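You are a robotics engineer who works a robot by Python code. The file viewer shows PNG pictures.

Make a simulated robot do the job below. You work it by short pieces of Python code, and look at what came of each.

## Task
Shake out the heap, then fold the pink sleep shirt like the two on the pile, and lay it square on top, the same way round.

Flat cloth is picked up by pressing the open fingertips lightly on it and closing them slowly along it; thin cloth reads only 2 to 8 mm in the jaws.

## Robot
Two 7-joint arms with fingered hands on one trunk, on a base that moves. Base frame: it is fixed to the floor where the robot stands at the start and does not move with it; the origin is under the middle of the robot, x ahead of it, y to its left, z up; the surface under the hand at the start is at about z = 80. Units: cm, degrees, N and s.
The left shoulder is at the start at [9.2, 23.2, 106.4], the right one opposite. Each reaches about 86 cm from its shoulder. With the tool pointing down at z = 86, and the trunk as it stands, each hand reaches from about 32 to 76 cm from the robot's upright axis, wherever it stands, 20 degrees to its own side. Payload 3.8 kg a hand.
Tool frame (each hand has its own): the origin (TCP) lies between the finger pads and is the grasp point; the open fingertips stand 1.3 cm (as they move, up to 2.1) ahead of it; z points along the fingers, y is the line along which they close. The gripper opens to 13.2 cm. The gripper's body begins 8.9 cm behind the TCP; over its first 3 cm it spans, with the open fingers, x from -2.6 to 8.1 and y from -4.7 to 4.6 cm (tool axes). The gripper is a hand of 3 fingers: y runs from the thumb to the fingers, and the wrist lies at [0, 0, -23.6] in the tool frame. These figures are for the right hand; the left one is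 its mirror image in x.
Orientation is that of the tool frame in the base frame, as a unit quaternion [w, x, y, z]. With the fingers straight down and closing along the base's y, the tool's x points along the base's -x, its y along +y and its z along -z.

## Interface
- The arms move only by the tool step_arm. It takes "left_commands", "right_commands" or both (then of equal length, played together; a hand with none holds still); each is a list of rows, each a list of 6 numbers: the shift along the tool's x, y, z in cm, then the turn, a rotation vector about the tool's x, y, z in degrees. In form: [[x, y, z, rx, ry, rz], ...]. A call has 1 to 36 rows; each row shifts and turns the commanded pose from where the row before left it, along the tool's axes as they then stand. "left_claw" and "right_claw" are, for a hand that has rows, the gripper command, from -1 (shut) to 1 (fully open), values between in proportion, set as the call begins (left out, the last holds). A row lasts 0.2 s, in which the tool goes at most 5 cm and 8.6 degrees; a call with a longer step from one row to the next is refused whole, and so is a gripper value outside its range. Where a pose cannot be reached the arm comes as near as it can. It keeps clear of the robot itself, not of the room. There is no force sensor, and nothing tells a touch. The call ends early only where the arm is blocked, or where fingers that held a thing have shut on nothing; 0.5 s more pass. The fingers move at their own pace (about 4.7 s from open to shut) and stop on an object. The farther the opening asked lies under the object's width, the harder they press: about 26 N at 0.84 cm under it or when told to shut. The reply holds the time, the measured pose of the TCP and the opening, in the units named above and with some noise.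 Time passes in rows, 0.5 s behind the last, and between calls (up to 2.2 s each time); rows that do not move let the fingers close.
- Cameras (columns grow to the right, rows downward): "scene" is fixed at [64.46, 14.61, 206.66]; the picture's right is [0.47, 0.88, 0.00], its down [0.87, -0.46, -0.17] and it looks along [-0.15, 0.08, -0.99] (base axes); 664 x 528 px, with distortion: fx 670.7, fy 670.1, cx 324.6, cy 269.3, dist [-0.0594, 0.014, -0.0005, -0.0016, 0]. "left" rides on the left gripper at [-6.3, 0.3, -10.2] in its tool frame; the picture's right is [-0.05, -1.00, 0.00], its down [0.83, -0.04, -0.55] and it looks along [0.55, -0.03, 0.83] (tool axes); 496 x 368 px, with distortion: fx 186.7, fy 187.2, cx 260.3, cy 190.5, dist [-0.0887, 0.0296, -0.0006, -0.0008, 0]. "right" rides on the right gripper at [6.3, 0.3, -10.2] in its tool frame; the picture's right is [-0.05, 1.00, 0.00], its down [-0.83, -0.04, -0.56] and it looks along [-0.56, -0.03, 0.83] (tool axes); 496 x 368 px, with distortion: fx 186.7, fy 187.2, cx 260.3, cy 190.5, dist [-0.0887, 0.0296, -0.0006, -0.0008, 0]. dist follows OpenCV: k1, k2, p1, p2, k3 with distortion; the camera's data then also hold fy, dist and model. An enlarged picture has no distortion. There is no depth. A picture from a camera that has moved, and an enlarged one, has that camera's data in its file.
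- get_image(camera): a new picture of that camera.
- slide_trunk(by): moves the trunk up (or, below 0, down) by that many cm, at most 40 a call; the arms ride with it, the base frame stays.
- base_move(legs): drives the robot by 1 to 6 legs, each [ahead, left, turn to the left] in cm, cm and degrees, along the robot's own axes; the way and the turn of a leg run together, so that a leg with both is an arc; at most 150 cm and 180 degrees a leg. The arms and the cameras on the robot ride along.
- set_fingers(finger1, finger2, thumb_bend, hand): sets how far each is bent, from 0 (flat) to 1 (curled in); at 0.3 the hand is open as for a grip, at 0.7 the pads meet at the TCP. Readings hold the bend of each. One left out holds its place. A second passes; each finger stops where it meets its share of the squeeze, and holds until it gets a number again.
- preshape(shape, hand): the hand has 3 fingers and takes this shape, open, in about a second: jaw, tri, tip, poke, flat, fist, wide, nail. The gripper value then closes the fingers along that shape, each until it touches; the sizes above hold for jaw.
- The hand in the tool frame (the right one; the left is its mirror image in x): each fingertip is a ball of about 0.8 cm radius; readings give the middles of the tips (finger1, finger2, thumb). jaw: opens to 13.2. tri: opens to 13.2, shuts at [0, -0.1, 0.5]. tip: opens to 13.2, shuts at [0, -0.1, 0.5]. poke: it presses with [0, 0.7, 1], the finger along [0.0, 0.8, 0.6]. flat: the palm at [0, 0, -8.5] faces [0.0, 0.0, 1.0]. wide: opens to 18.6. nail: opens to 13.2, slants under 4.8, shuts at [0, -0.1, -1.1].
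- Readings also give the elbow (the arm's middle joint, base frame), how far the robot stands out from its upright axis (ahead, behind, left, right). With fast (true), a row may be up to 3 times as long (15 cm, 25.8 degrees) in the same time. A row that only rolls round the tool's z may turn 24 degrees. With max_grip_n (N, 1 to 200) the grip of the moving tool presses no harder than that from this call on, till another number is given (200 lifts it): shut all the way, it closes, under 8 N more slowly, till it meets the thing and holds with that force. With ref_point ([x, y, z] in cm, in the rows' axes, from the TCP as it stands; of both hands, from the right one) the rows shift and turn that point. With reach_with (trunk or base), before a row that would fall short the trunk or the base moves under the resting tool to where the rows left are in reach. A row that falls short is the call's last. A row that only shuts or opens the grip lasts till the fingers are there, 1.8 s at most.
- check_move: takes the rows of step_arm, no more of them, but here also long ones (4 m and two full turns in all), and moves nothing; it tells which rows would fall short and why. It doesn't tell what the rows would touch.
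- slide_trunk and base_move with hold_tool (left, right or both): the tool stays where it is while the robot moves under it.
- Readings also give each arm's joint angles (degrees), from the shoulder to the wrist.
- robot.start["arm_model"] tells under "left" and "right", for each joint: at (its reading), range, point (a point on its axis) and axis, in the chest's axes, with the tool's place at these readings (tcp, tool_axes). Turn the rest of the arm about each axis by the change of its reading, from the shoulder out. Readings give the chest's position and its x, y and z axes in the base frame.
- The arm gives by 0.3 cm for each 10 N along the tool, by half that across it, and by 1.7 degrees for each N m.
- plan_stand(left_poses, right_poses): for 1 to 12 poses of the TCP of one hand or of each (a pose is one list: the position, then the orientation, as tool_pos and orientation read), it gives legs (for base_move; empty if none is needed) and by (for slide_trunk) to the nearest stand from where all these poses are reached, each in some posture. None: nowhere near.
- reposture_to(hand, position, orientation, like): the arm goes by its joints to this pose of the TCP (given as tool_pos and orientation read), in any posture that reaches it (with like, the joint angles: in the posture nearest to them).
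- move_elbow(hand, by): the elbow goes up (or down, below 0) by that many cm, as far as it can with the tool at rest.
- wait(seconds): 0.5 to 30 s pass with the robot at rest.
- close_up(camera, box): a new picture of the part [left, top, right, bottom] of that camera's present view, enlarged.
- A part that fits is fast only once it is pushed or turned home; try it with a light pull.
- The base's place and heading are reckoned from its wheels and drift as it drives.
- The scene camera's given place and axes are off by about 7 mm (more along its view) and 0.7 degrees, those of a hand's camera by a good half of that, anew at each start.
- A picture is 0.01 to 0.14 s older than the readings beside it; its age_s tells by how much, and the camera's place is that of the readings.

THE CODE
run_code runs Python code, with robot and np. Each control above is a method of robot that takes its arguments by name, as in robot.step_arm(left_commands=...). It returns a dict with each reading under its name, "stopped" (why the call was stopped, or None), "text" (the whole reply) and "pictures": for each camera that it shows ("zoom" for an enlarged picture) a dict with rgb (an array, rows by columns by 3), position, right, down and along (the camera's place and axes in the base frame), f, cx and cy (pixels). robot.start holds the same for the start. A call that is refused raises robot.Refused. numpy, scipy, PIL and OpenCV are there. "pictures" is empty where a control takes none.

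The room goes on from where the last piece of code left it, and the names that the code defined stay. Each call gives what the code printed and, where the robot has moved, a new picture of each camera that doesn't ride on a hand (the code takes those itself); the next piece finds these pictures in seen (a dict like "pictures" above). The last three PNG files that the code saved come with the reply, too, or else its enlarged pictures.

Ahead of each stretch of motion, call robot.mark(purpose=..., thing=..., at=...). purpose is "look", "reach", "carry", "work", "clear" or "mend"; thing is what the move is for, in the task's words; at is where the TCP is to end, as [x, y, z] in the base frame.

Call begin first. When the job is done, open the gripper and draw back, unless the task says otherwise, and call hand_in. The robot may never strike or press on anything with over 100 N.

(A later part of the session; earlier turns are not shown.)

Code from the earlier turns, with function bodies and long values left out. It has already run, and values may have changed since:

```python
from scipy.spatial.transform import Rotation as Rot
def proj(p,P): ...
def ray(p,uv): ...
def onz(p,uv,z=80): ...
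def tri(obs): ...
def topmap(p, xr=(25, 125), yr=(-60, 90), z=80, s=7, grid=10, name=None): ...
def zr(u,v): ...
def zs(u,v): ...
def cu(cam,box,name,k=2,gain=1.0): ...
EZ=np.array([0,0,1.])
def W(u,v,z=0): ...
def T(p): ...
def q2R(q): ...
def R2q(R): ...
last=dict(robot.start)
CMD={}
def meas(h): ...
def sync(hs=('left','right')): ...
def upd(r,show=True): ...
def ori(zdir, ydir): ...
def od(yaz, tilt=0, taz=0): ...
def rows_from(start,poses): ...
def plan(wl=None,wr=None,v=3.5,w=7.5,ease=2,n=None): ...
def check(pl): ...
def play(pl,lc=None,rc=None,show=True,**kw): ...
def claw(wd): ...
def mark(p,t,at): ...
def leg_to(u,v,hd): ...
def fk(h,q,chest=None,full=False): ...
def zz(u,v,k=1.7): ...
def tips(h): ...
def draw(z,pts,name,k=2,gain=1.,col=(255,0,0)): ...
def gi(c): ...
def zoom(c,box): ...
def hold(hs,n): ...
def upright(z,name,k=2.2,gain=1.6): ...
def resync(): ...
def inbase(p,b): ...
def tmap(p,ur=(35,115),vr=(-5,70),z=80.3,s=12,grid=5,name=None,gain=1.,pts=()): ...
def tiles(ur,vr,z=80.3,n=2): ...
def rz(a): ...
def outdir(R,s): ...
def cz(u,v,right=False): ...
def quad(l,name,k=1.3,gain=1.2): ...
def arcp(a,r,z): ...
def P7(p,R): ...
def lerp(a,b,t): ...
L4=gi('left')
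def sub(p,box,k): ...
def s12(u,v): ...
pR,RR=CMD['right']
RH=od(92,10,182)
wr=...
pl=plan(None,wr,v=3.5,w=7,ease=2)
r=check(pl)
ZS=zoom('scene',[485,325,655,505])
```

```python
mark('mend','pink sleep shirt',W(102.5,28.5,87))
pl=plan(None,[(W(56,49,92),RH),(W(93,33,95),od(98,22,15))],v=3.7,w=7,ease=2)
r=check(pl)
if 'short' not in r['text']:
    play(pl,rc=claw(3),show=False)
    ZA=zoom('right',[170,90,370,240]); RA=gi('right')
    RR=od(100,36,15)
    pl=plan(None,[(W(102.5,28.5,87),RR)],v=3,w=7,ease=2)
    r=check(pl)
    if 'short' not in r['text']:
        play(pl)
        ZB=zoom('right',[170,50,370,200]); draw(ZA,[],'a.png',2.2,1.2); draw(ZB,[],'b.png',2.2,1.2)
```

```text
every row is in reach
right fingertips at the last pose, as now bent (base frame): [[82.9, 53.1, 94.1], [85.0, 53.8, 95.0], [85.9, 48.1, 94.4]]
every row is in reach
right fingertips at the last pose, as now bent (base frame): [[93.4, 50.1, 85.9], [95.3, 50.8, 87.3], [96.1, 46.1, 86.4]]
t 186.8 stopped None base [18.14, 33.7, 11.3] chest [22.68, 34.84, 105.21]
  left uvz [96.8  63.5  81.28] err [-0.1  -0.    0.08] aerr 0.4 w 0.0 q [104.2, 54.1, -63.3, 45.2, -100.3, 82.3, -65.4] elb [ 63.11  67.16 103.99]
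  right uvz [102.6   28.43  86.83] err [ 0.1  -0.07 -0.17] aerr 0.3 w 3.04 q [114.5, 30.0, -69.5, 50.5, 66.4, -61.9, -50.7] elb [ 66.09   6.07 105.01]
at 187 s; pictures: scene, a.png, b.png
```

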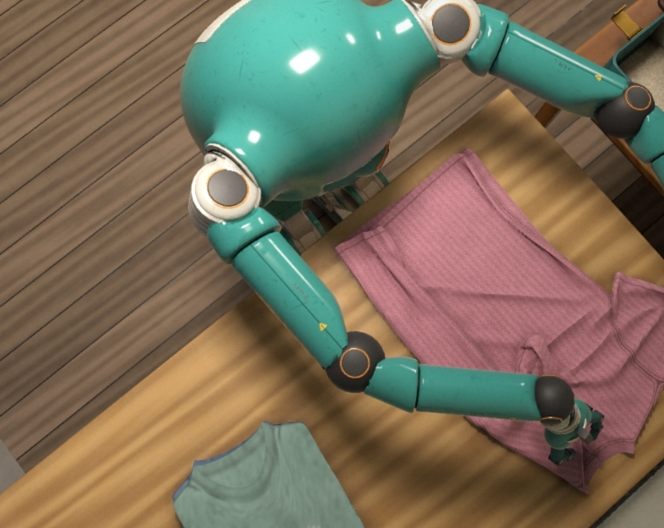

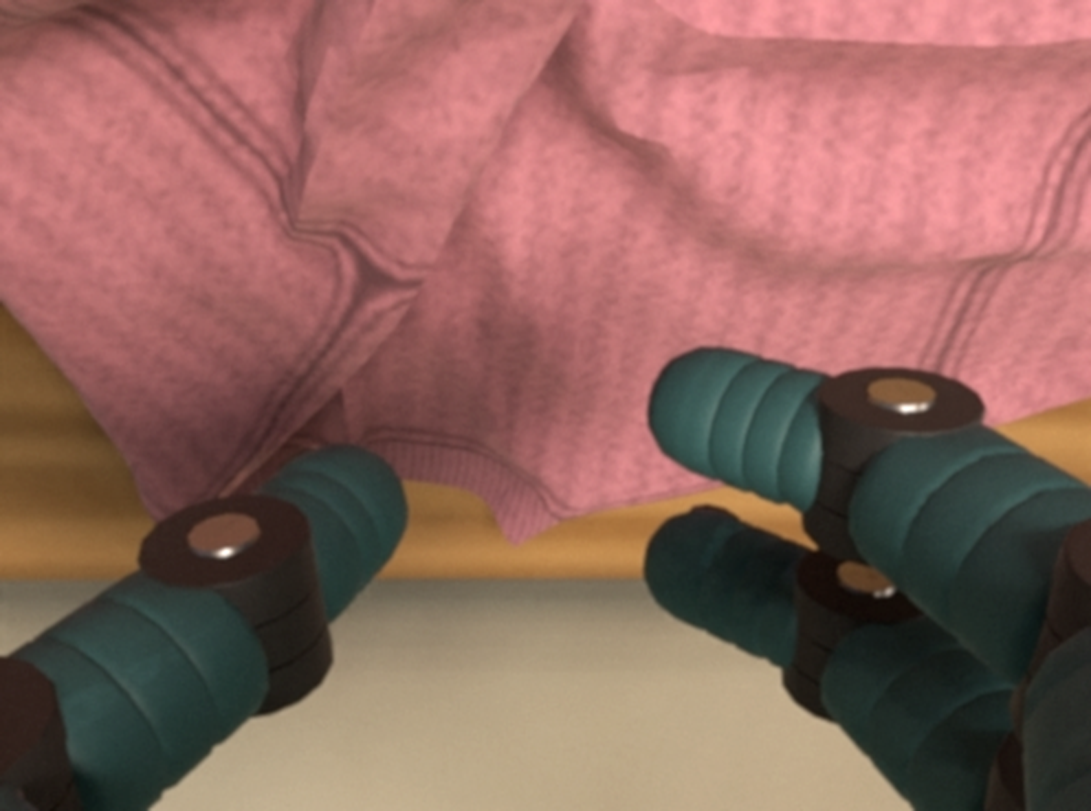

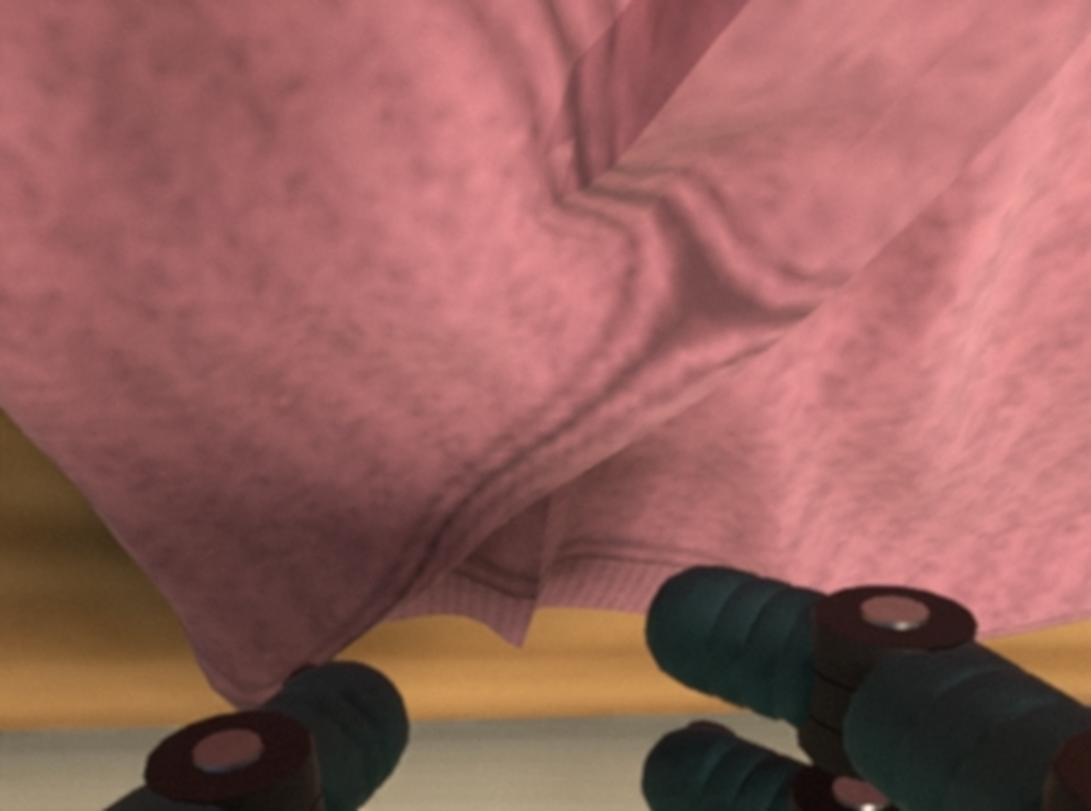

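```python
F=[('junction',(368,280),(705,285),(708,522)),('notch',(293,222),(585,190),(633,525)),('edge@arm',(420,275),(835,295),(727,497)),('pleat/seam',(341,390),(551,495),(775,655)),('backcollar',(350,440),(545,580),(835,700)),('Lneck',(557,517),None,(1063,645))]
for n,a_,b_,s_ in F:
    o=[(ZA,zz(*a_,2.2))]+([(ZB,zz(*b_,2.2))] if b_ else [])
    if b_: X,e=tri(o);print(n,'hand',T(X),np.round(e,2),end='  ')
    X,e=tri(o+[(ZS,zz(*s_,1.9))]);print('all',T(X),np.round(e,2), 'scene@81.5',T(onz(ZS,[zz(*s_,1.9)],81.5))[0,:2])
```

```text
junction hand [100.29  31.22  81.92] [0.14 0.14]  all [99.67 31.49 82.67] [0.3  0.61 0.84] scene@81.5 [99.91 32.64]
notch hand [98.97 29.38 81.79] [0.07 0.07]  all [97.96 29.57 83.15] [0.1  0.59 0.63] scene@81.5 [98.37 30.6 ]
edge@arm hand [99.61 32.51 82.6 ] [0.06 0.06]  all [99.46 32.78 82.76] [0.29 0.34 0.6 ] scene@81.5 [99.71 33.7 ]
pleat/seam hand [105.31  30.37  81.22] [0.01 0.01]  all [104.36  30.57  82.09] [0.16 0.51 0.66] scene@81.5 [104.56  31.39]
backcollar hand [107.    30.58  81.83] [0.08 0.08]  all [106.59  30.93  82.24] [0.31 0.52 0.82] scene@81.5 [106.92  31.95]
all [110.06  38.22  82.55] [0.58 0.58] scene@81.5 [110.49  39.14]
at 187 s; pictures: none, as the robot has not moved
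```

```python
def rx(a): return Rot.from_rotvec([np.radians(a),0,0])
def level(R,half,hand):
    # roll about tool x so that the lower finger and the thumb stand equally high
    best=min(np.arange(-25,25.1,.5),key=lambda a:abs(min((R*rx(a)).apply([[1.2,half,.5],[-1.2,half,.5]])[:,2])-(R*rx(a)).apply([0,-half,.45])[2]))
    return R*rx(best)
RP=level(od(102,36,15),2.1,'right'); off=T(RP.apply([[1.2,2.1,.5],[-1.2,2.1,.5],[0,-2.1,.45]])); print(off)
GR=W(103.2,28.0,81.85-off[2,2])
print(T(GR)+off)
pl=plan(None,[(GR,RP)],n=5); r=check(pl)
if 'short' not in r['text']:
    play(pl,rc=claw(2.6))
    a=zoom('right',[170,70,370,220]); draw(a,[],'a.png',2,1.3)
```

```text
[[-1.36  1.93 -0.73]
 [ 0.55  2.31  0.68]
 [ 0.9  -1.81 -0.73]]
[[101.84  29.93  81.85]
 [103.75  30.31  83.26]
 [104.1   26.19  81.85]]
every row is in reach
right fingertips at the last pose, as now bent (base frame): [[93.9, 49.6, 81.8], [95.7, 50.4, 83.2], [97.1, 46.0, 81.7]]
t 188.2 stopped None base [18.14, 33.7, 11.3] chest [22.68, 34.84, 105.21]
  left uvz [96.8  63.5  81.28] err [-0.1  -0.    0.08] aerr 0.4 w 0.0 q [104.2, 54.1, -63.3, 45.2, -100.3, 82.3, -65.4] elb [ 63.11  67.16 103.99]
  right uvz [103.33  27.91  82.48] err [ 0.13 -0.09 -0.1 ] aerr 0.3 w 2.6 q [107.6, 30.8, -63.7, 46.5, 74.3, -53.3, -66.4] elb [ 65.77   4.37 101.51]
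at 188 s; pictures: scene, a.png
```

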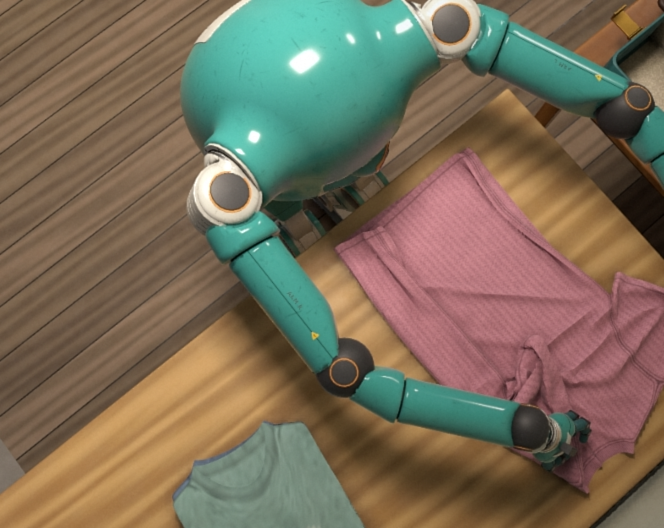

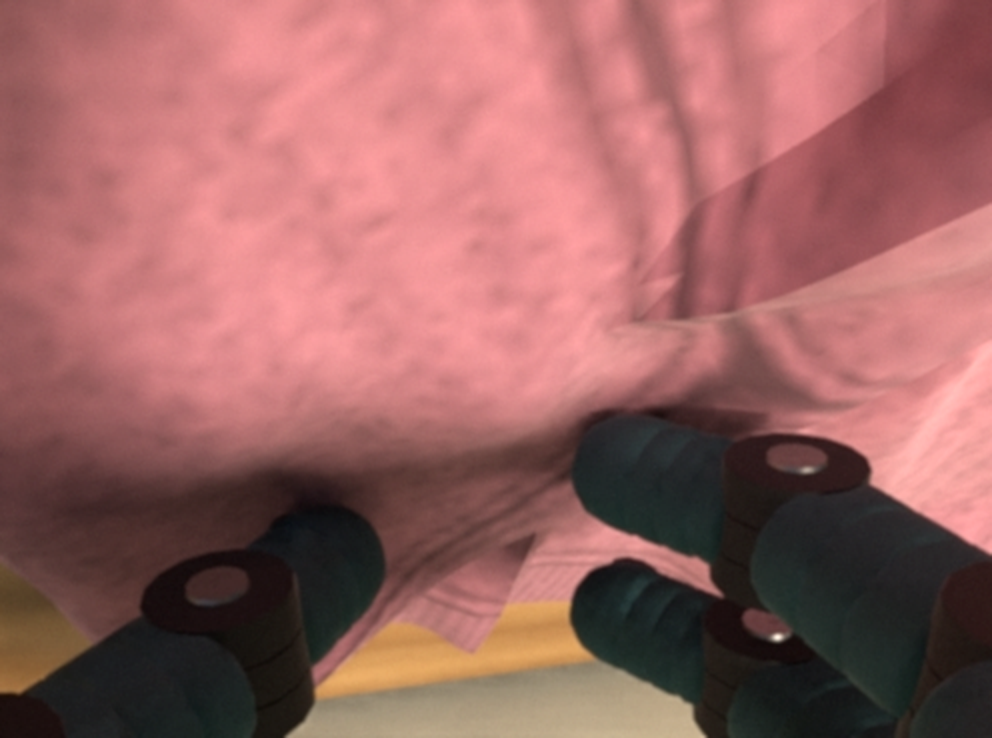

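```python
play({'right':[CMD['right']]*7},rc=-1)
print(last['right_fingertips'])
a=zoom('right',[170,70,370,220])
play(plan(None,[(W(103.8,25.5,85.5),RP)],n=4))
b=zoom('right',[170,70,370,220]); quad([a,b],'a.png',1.5,1.3)
ZS=zoom('scene',[485,325,655,505]); draw(ZS,[],'b.png',1.6,1.2)
```

```text
t 191.1 stopped None base [18.14, 33.7, 11.3] chest [22.67, 34.84, 105.21]
  left uvz [96.8  63.5  81.28] err [-0.1  -0.    0.08] aerr 0.4 w 0.0 q [104.2, 54.1, -63.3, 45.2, -100.3, 82.3, -65.4] elb [ 63.11  67.16 103.99]
  right uvz [103.33  27.95  82.53] err [ 0.13 -0.05 -0.05] aerr 0.3 w 0.0 q [107.6, 30.8, -63.7, 46.5, 74.2, -53.3, -66.3] elb [ 65.79   4.5  101.49]
[[1.2, 0.5, 0.75], [-1.2, -0.1, 0.41], [-0.03, -0.52, 0.41]]
t 192.4 stopped None base [18.14, 33.7, 11.3] chest [22.68, 34.84, 105.21]
  left uvz [96.8  63.5  81.28] err [-0.1  -0.    0.08] aerr 0.4 w 0.0 q [104.2, 54.1, -63.3, 45.2, -100.3, 82.3, -65.4] elb [ 63.11  67.16 103.99]
  right uvz [103.83  25.48  85.43] err [ 0.03 -0.02 -0.07] aerr 0.3 w 0.0 q [108.8, 34.1, -61.8, 47.6, 76.1, -56.2, -69.0] elb [ 65.78   2.88 102.8 ]
at 193 s; pictures: scene, a.png, b.png
```

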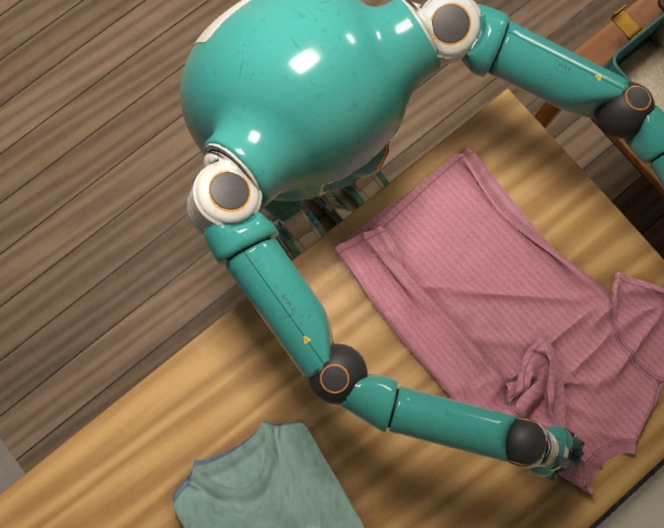

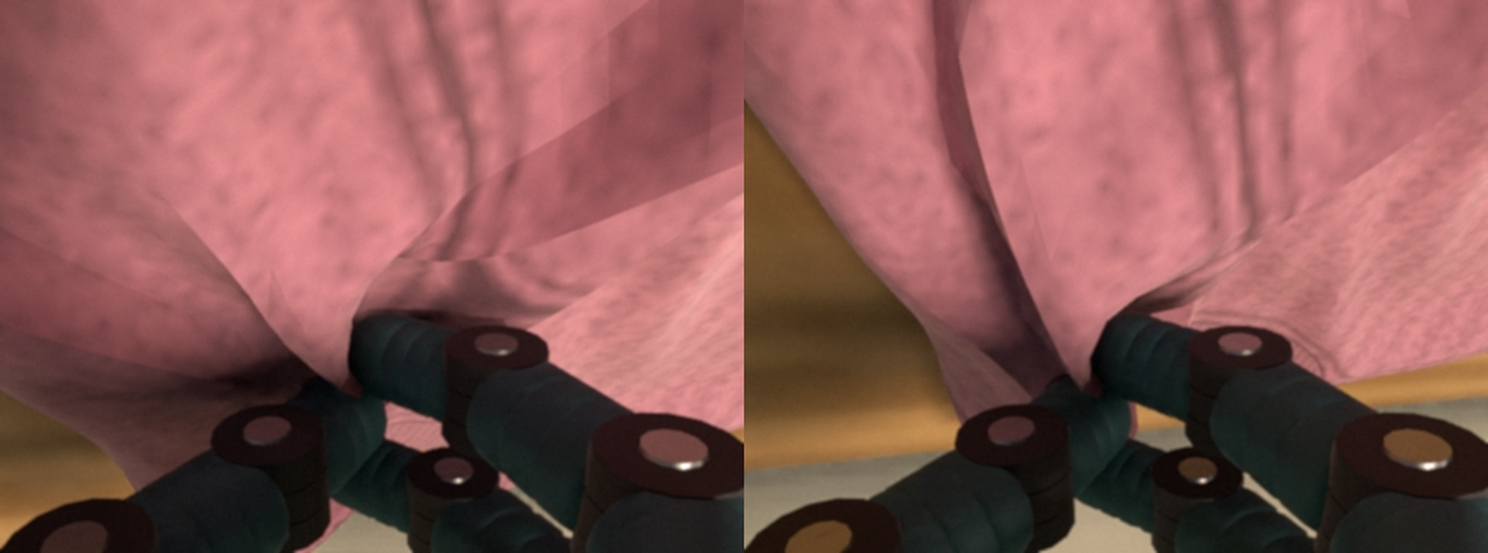

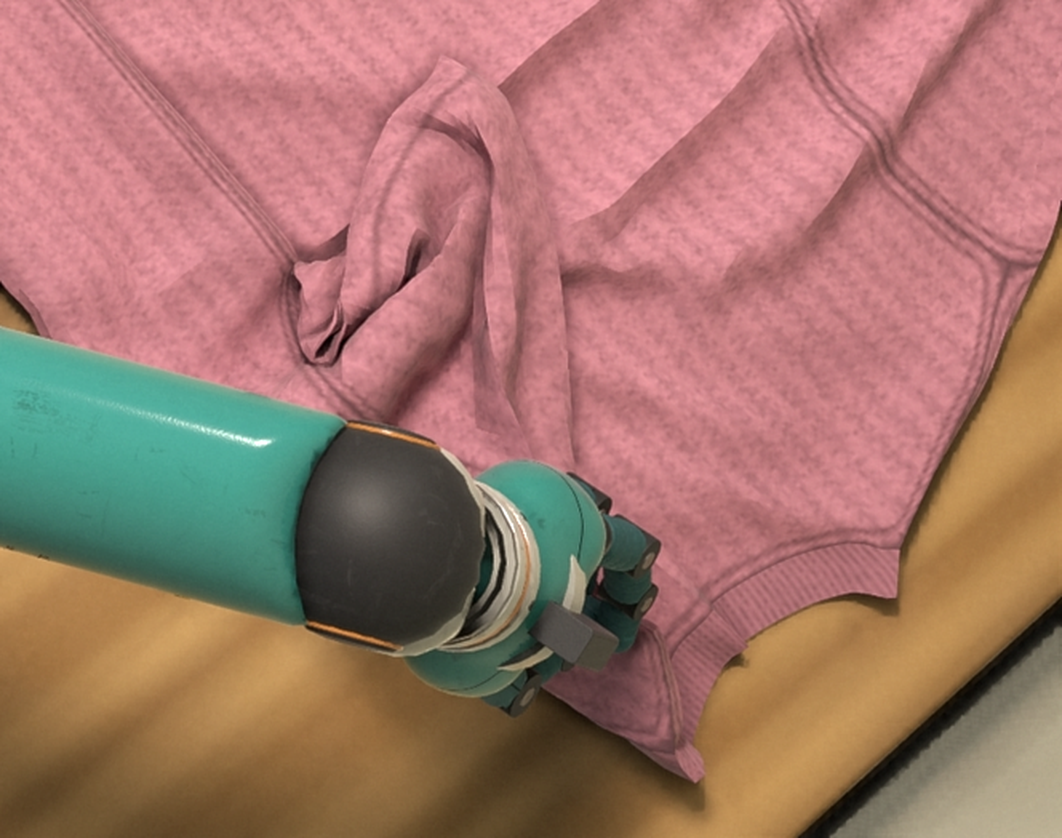

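```python
RP2=od(100,36,8)*rx(6)
wr=[(W(105,20,86),RP),(W(106.2,15.3,83.3),RP2)]
pl=plan(None,wr,v=1.8,w=7,ease=2); r=check(pl)
if 'short' not in r['text']:
    mark('mend','pink sleep shirt',wr[-1][0])
    play(pl)
    TS=tiles((35,112),(0,66)); tmap(TS,ur=(38,115),vr=(-5,70),s=13,name='a.png',gain=1.1)
    draw(gi('right'),[],'b.png',2,1.1)
```

```text
every row is in reach
right fingertips at the last pose, as now bent (base frame): [[100.5, 36.1, 81.9], [102.3, 36.3, 83.6], [101.5, 35.6, 82.9]]
t 194.7 stopped None base [18.14, 33.7, 11.3] chest [22.72, 34.86, 104.98]
  left uvz [96.8  63.5  81.28] err [-0.1  -0.    0.08] aerr 0.4 w 0.0 q [104.5, 54.3, -63.2, 45.5, -100.3, 82.5, -65.2] elb [ 63.14  67.26 103.8 ]
  right uvz [106.27  15.24  83.29] err [ 0.07 -0.06 -0.01] aerr 0.4 w 0.0 q [111.1, 36.6, -72.9, 46.4, 63.4, -59.1, -57.3] elb [ 65.77   1.94 103.59]
at 195 s; pictures: scene, a.png, b.png
```

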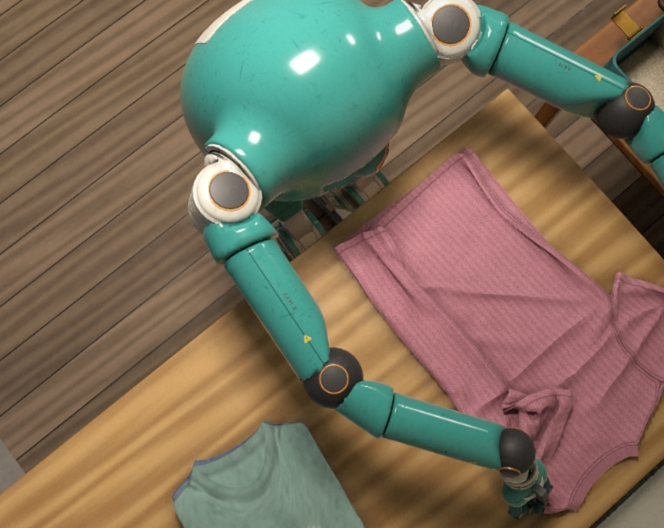

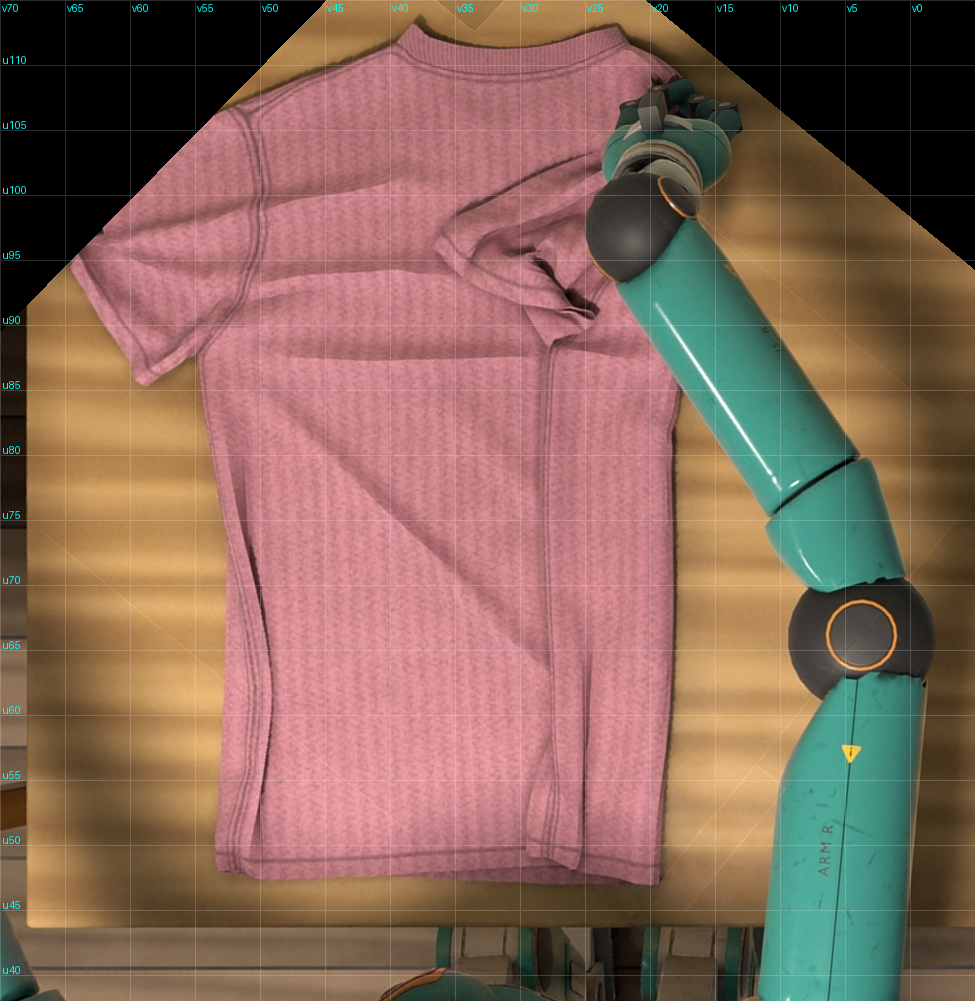

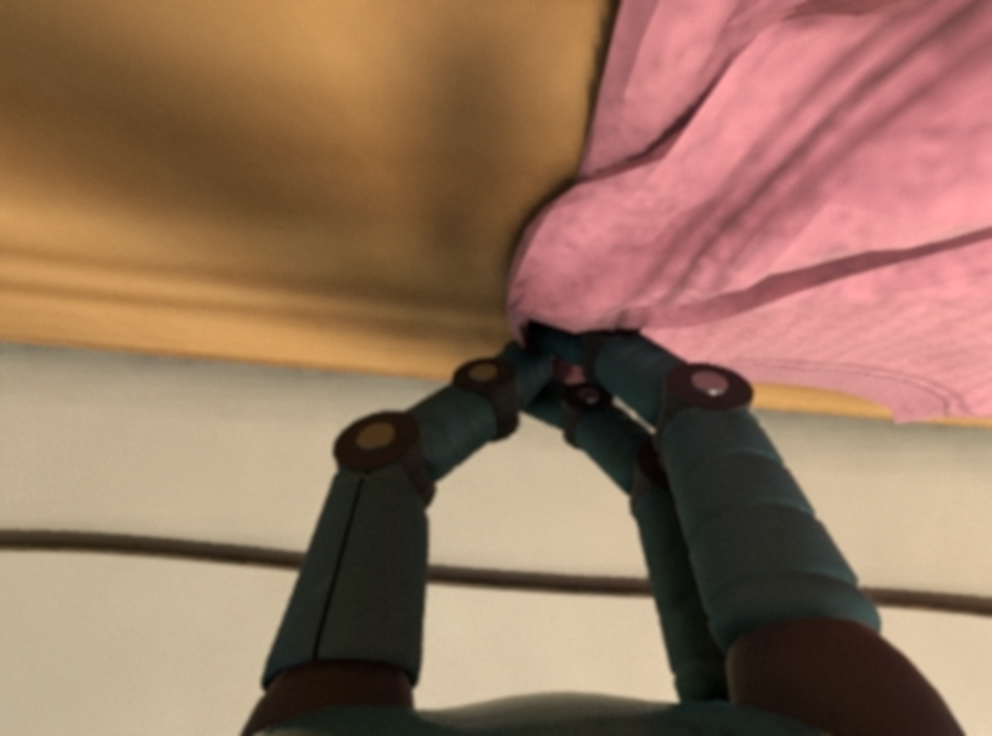

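```python
play(plan(None,[(W(106.2,17.6,82.8),RP2)],n=3),show=False)
mark('clear','pink sleep shirt',W(105.5,17.6,89))
pl=plan(None,[(W(106.8,17.6,85),RP2),(W(105,19,90),RP2)],v=2,ease=1); pl['right']=[CMD['right']]*5+pl['right']
play(pl,rc=claw(3))
TS=tiles((35,112),(0,66)); tmap(TS,ur=(38,115),vr=(-5,70),s=13,name='a.png',gain=1.1)
R5=gi('right');draw(R5,[],'b.png',2,1.1)
```

```text
t 199.8 stopped None base [18.14, 33.7, 11.3] chest [22.7, 34.85, 105.1]
  left uvz [96.8  63.5  81.28] err [-0.1  -0.    0.08] aerr 0.4 w 0.0 q [104.4, 54.2, -63.2, 45.4, -100.3, 82.4, -65.3] elb [ 63.16  67.26 103.9 ]
  right uvz [105.1   18.99  89.86] err [ 0.1  -0.01 -0.14] aerr 0.2 w 3.09 q [117.3, 35.7, -72.6, 48.9, 64.8, -66.2, -54.8] elb [ 65.95   3.34 107.08]
at 200 s; pictures: scene, a.png, b.png
```

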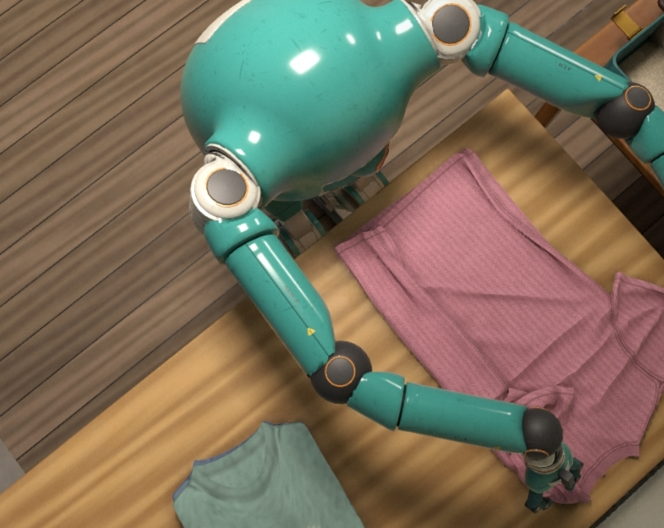

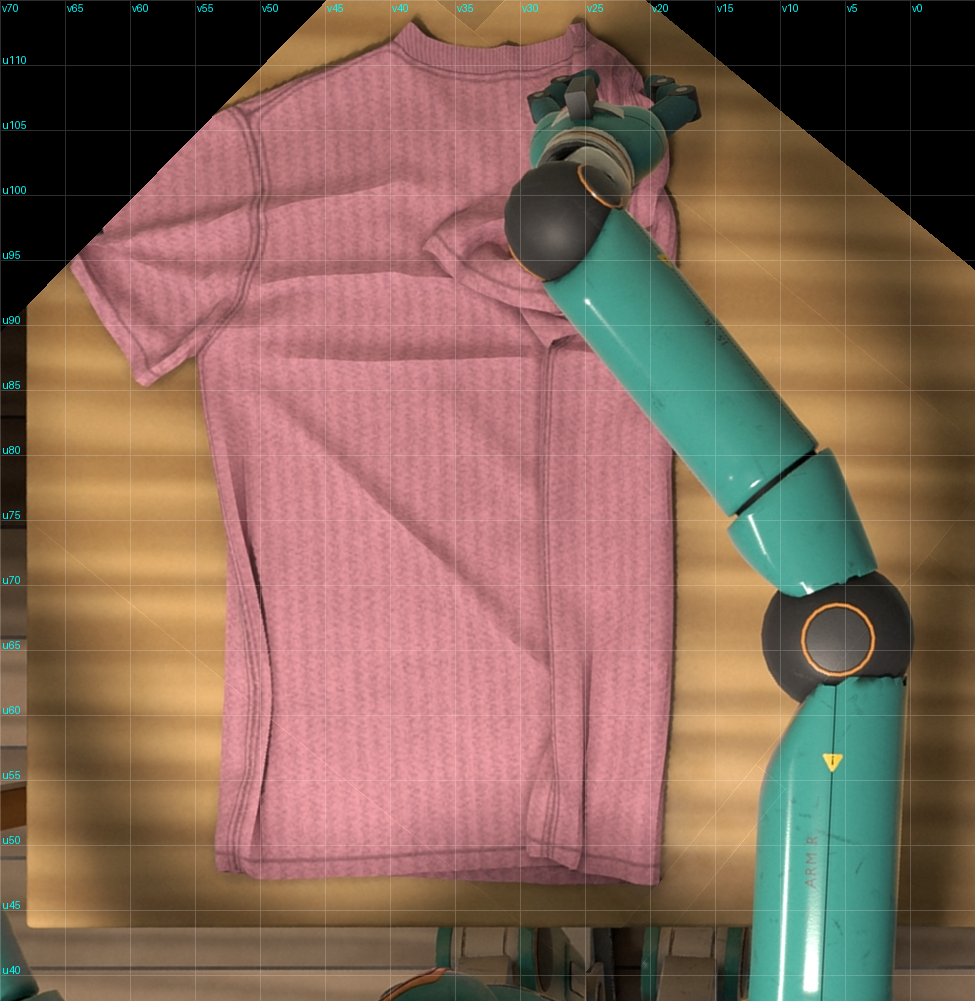

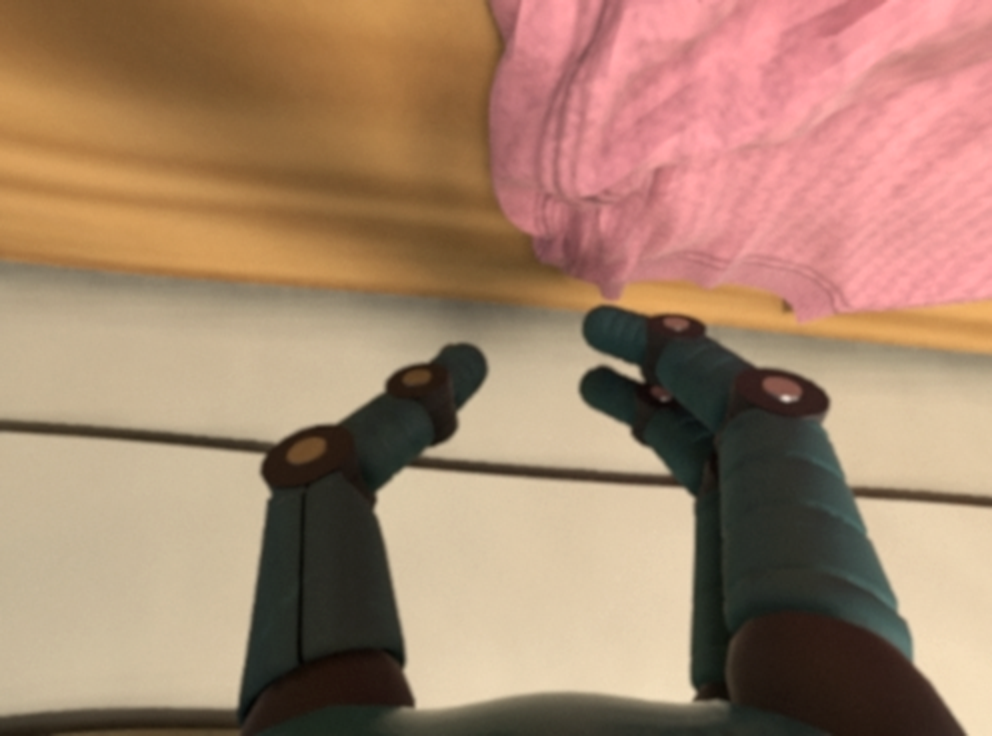

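```python
wr=[(W(80,38,94),od(95,14,20)),(W(54,50.3,89.5),RH),(W(51.5,51.0,86.5),RH)]
pl=plan(None,wr,v=3.7,w=7,ease=2)
r=check(pl)
if 'short' not in r['text']:
    mark('reach','pink sleep shirt',wr[-1][0])
    play(pl,rc=claw(3.8))
    TS=tiles((35,112),(0,66)); tmap(TS,ur=(38,115),vr=(-5,70),s=13,name='a.png',gain=1.1)
    ZR2=zoom('right',[130,40,410,250]);draw(ZR2,[W(51,51,80.6),W(51,48.3,80.6),W(51,53.7,80.6)],'b.png',1.6,1.3)
    ZS=zoom('scene',[470,345,650,528]); draw(ZS,[],'c.png',1.6,1.2)
```

```text
every row is in reach
right fingertips at the last pose, as now bent (base frame): [[38.7, 62.1, 86.1], [41.0, 62.7, 85.7], [41.0, 57.8, 86.0]]
t 204.4 stopped None base [18.14, 33.7, 11.3] chest [22.72, 34.87, 105.05]
  left uvz [96.8  63.5  81.28] err [-0.1  -0.    0.08] aerr 0.4 w 0.0 q [104.5, 54.3, -63.2, 45.5, -100.3, 82.5, -65.3] elb [ 63.16  67.26 103.9 ]
  right uvz [51.56 51.02 86.42] err [ 0.06  0.02 -0.08] aerr 0.1 w 3.8 q [122.5, 1.1, -65.9, 84.0, 96.8, -96.0, 17.2] elb [ 61.94  22.3  105.3 ]
at 204 s; pictures: scene, a.png, b.png, c.png
```

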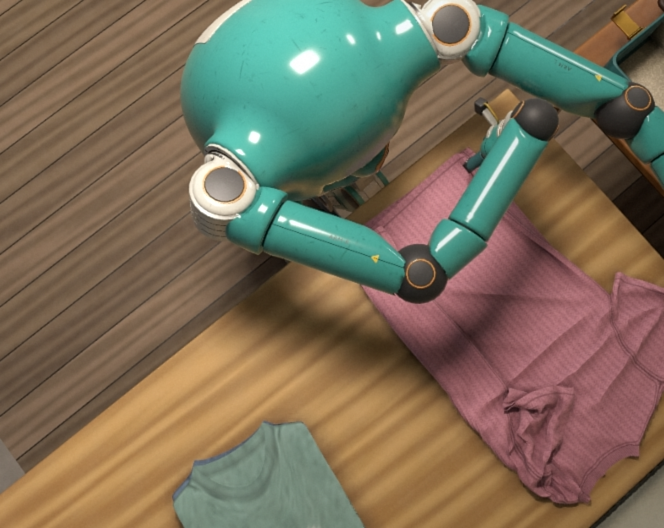

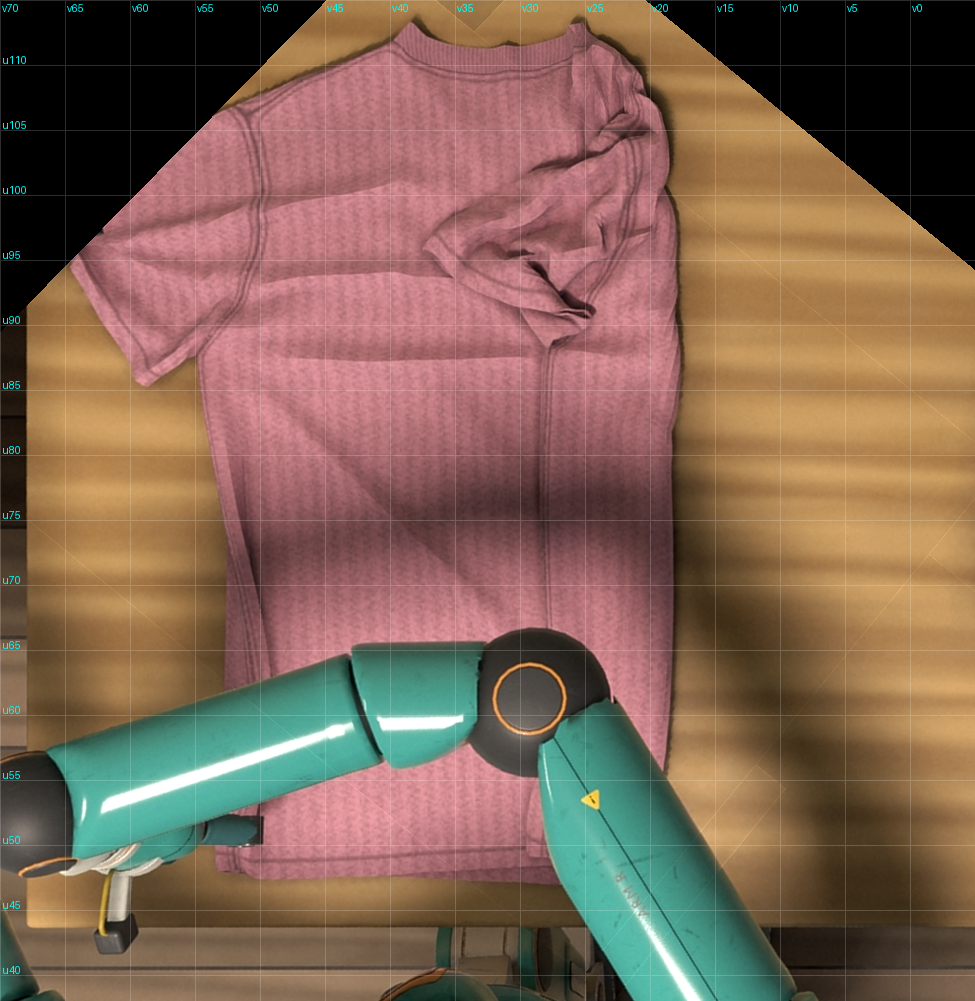

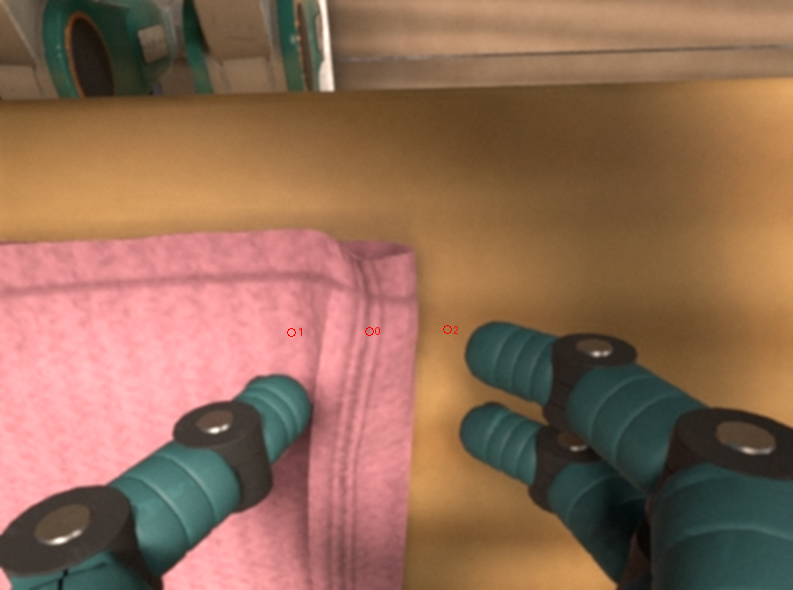

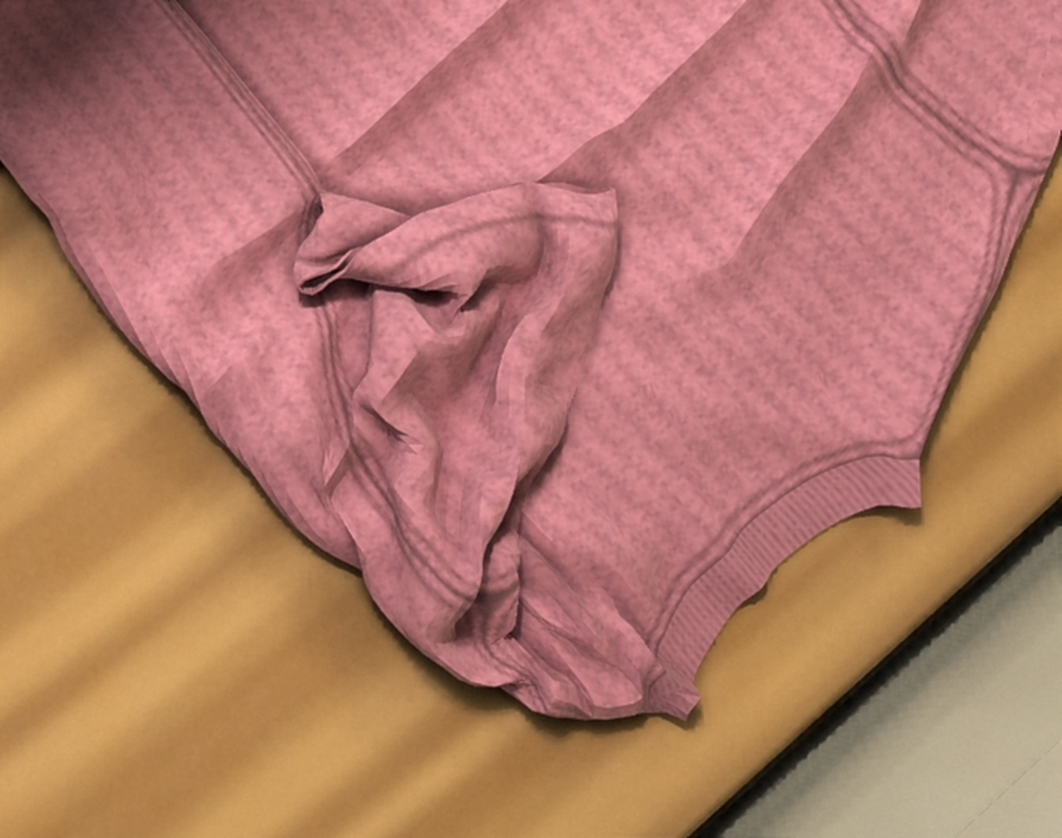

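```python
RH2=level(RH,2.1,'right'); off=T(RH2.apply([[1.2,2.1,.5],[-1.2,2.1,.5],[0,-2.1,.45]]))
GR=W(51,51.5,80.95-off[2,2]); print(T(GR)+off)
mark('reach','pink sleep shirt',GR)
play(plan(None,[(GR,RH2)],n=5),rc=claw(2.7))
a=zoom('right',[170,70,370,220]); draw(a,[],'a.png',1.6,1.3)
```

```text
[[49.68 53.58 81.36]
 [52.04 53.66 80.94]
 [50.97 49.43 80.95]]
t 205.5 stopped None base [18.14, 33.7, 11.3] chest [22.72, 34.84, 105.04]
  left uvz [96.79 63.48 81.28] err [-0.11 -0.02  0.08] aerr 0.4 w 0.0 q [104.5, 54.3, -63.2, 45.5, -100.3, 82.5, -65.3] elb [ 63.16  67.26 103.9 ]
  right uvz [51.14 51.46 81.72] err [ 0.14 -0.04  0.2 ] aerr 0.3 w 2.79 q [117.5, 1.7, -70.3, 87.1, 91.9, -89.4, 17.7] elb [ 62.24  21.31 102.4 ]
at 206 s; pictures: scene, a.png
```

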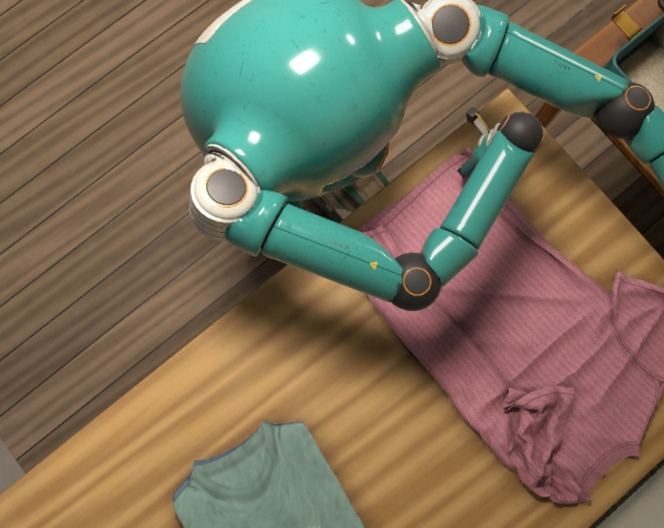

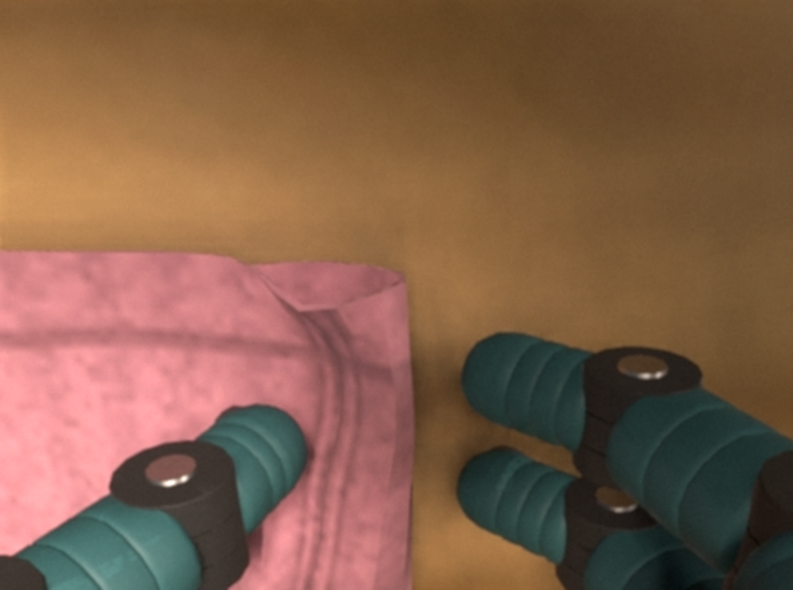

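```python
play({'right':[(GR+0.05*EZ,RH2)]*7},rc=-1); print(last['right_fingertips'])
a=zoom('right',[170,70,370,220])
wl=[(W(96.8,60.5,86),od(98,12,5)),(W(96.9,53,91),od(95,15,-5)),(W(97,45,92),od(90,20,-12)),(W(97,38.5,89.5),od(87,24,-18)),(W(97,33,85),od(85,26,-20))]
wr=[(W(51,51,83.3),RH2),(W(51,49,84.6),RH2),(W(51,46.5,84.9),RH),(W(51,44.8,84),RH),(W(51,43.6,83),RH)]
pl=plan(wl,wr,v=2.3,w=6,ease=2); r=check(pl)
print([round(p[2]-T(p)[1],1) for p,R in pl['left']])
draw(a,[],'a.png',1.6,1.3)
```

```text
t 209.1 stopped None base [18.14, 33.7, 11.3] chest [22.71, 34.87, 105.03]
  left uvz [96.79 63.5  81.28] err [-0.11  0.    0.08] aerr 0.4 w 0.0 q [104.5, 54.3, -63.2, 45.5, -100.3, 82.5, -65.3] elb [ 63.16  67.26 103.9 ]
  right uvz [51.08 51.66 81.75] err [0.08 0.16 0.18] aerr 0.4 w 0.0 q [117.6, 1.7, -70.2, 87.3, 91.7, -89.1, 17.7] elb [ 62.24  21.31 102.4 ]
[[1.19, 0.32, 0.58], [-1.14, 0.64, 0.41], [0.04, -0.39, 0.34]]
every row is in reach
left fingertips at the last pose, as now bent (base frame): [[89.8, 52.2, 84.7], [87.6, 52.0, 83.7], [88.8, 51.0, 84.4]]
right fingertips at the last pose, as now bent (base frame): [[40.2, 52.8, 82.6], [42.4, 53.7, 82.2], [41.5, 52.4, 82.5]]
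[np.float64(18.4), np.float64(20.7), np.float64(23.7), np.float64(26.6), np.float64(29.8), np.float64(33.0), np.float64(36.0), np.float64(38.5), np.float64(41.0), np.float64(43.5), np.float64(45.9), np.float64(47.9), np.float64(49.4), np.float64(50.4), np.float64(51.2), np.float64(51.8), np.float64(52.0), np.float64(52.0), np.float64(52.0)]
at 209 s; pictures: scene, a.png
```

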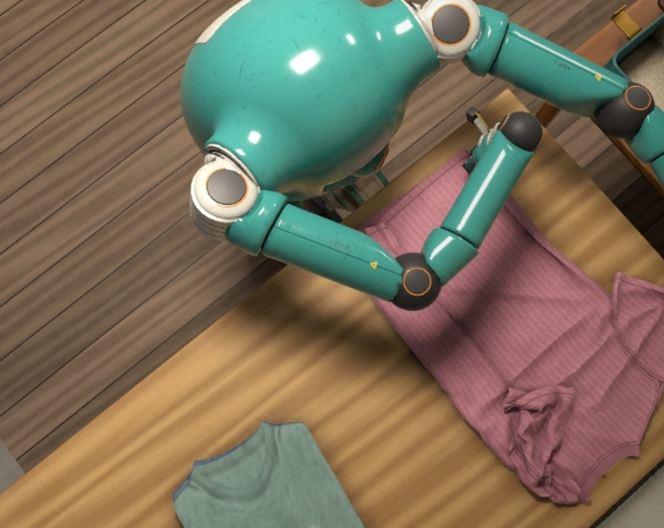

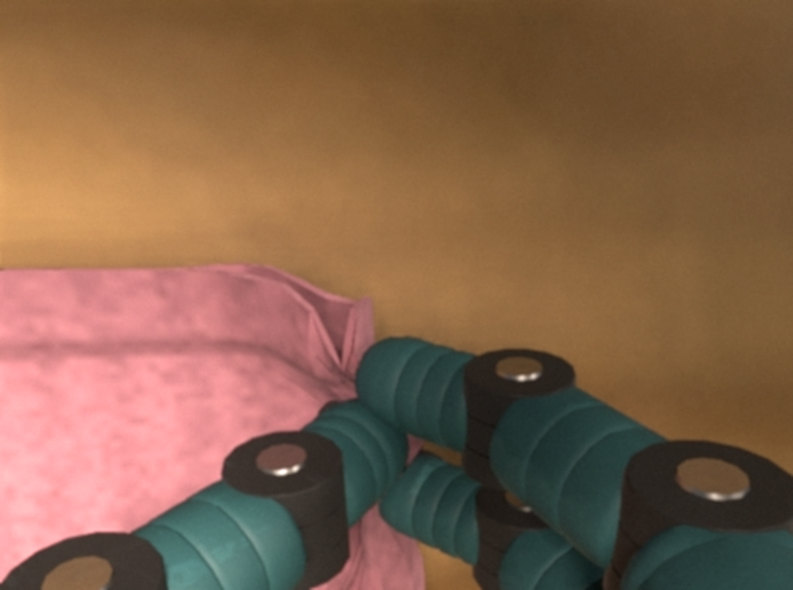

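```python
mark('work','pink sleep shirt',wl[-1][0])
play({h_:pl[h_][:6] for h_ in pl})
quad([gi('left'),gi('right')],'b.png',1.5,1.1)
```

```text
t 211.2 stopped None base [18.14, 33.7, 11.3] chest [22.75, 34.9, 105.03]
  left uvz [96.73 56.47 89.33] err [-0.1  -0.01 -0.1 ] aerr 0.4 w 0.0 q [111.1, 54.9, -62.0, 55.8, -100.2, 87.7, -58.3] elb [ 63.41  66.59 107.31]
  right uvz [51.09 50.04 84.09] err [ 0.09  0.04 -0.12] aerr 0.3 w 0.0 q [118.6, 4.3, -67.8, 91.0, 93.8, -91.6, 19.5] elb [ 62.93  20.16 103.39]
at 211 s; pictures: scene, b.png
```

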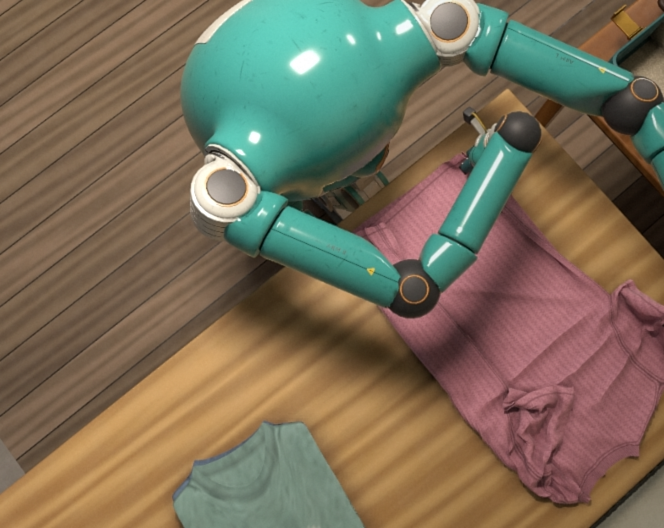

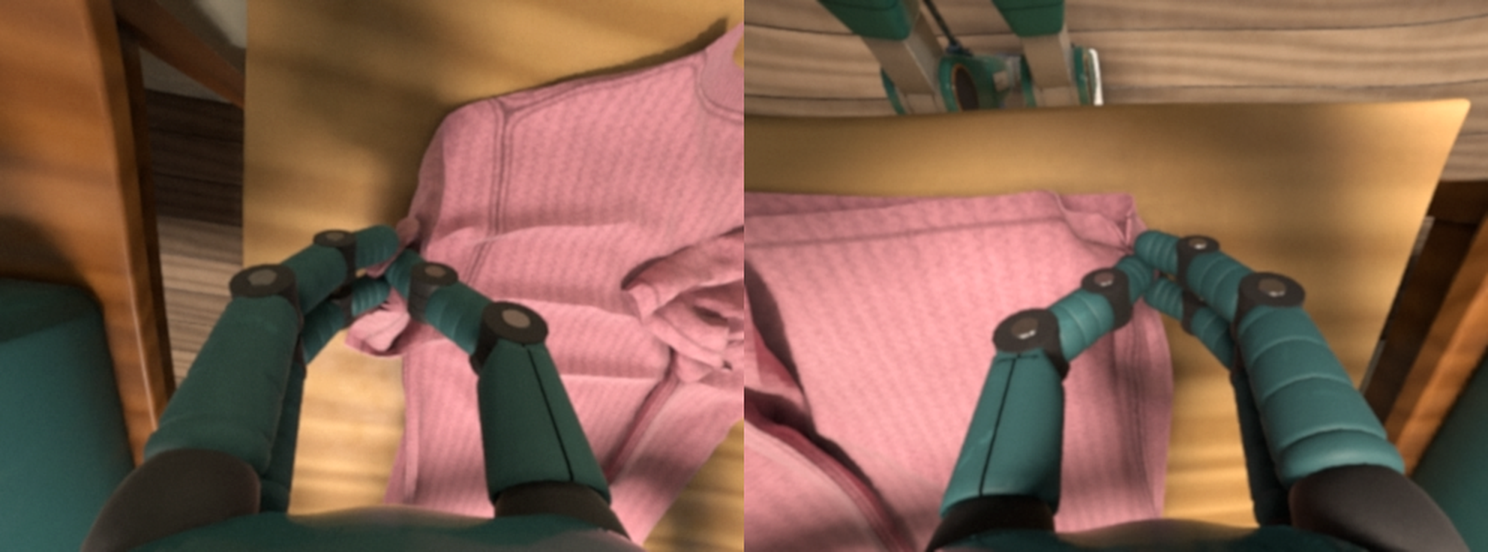

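```python
play({h_:pl[h_][6:] for h_ in pl})
TS=tiles((35,112),(0,66)); tmap(TS,ur=(38,115),vr=(-5,70),s=13,name='a.png',gain=1.1)
L4=gi('left');R4=gi('right');quad([L4,R4],'b.png',1.5,1.1)
```

```text
t 214.5 stopped None base [18.14, 33.7, 11.3] chest [22.75, 34.9, 105.03]
  left uvz [96.97 33.07 84.81] err [-0.03  0.07 -0.19] aerr 0.4 w 0.0 q [110.4, 37.0, -64.9, 63.7, -110.3, 73.1, -43.0] elb [ 66.09  57.47 103.69]
  right uvz [51.09 43.62 82.94] err [ 0.09  0.02 -0.06] aerr 0.1 w 0.0 q [114.9, 12.2, -68.8, 103.2, 94.6, -93.9, 23.1] elb [ 64.58  15.64 102.41]
at 215 s; pictures: scene, a.png, b.png
```

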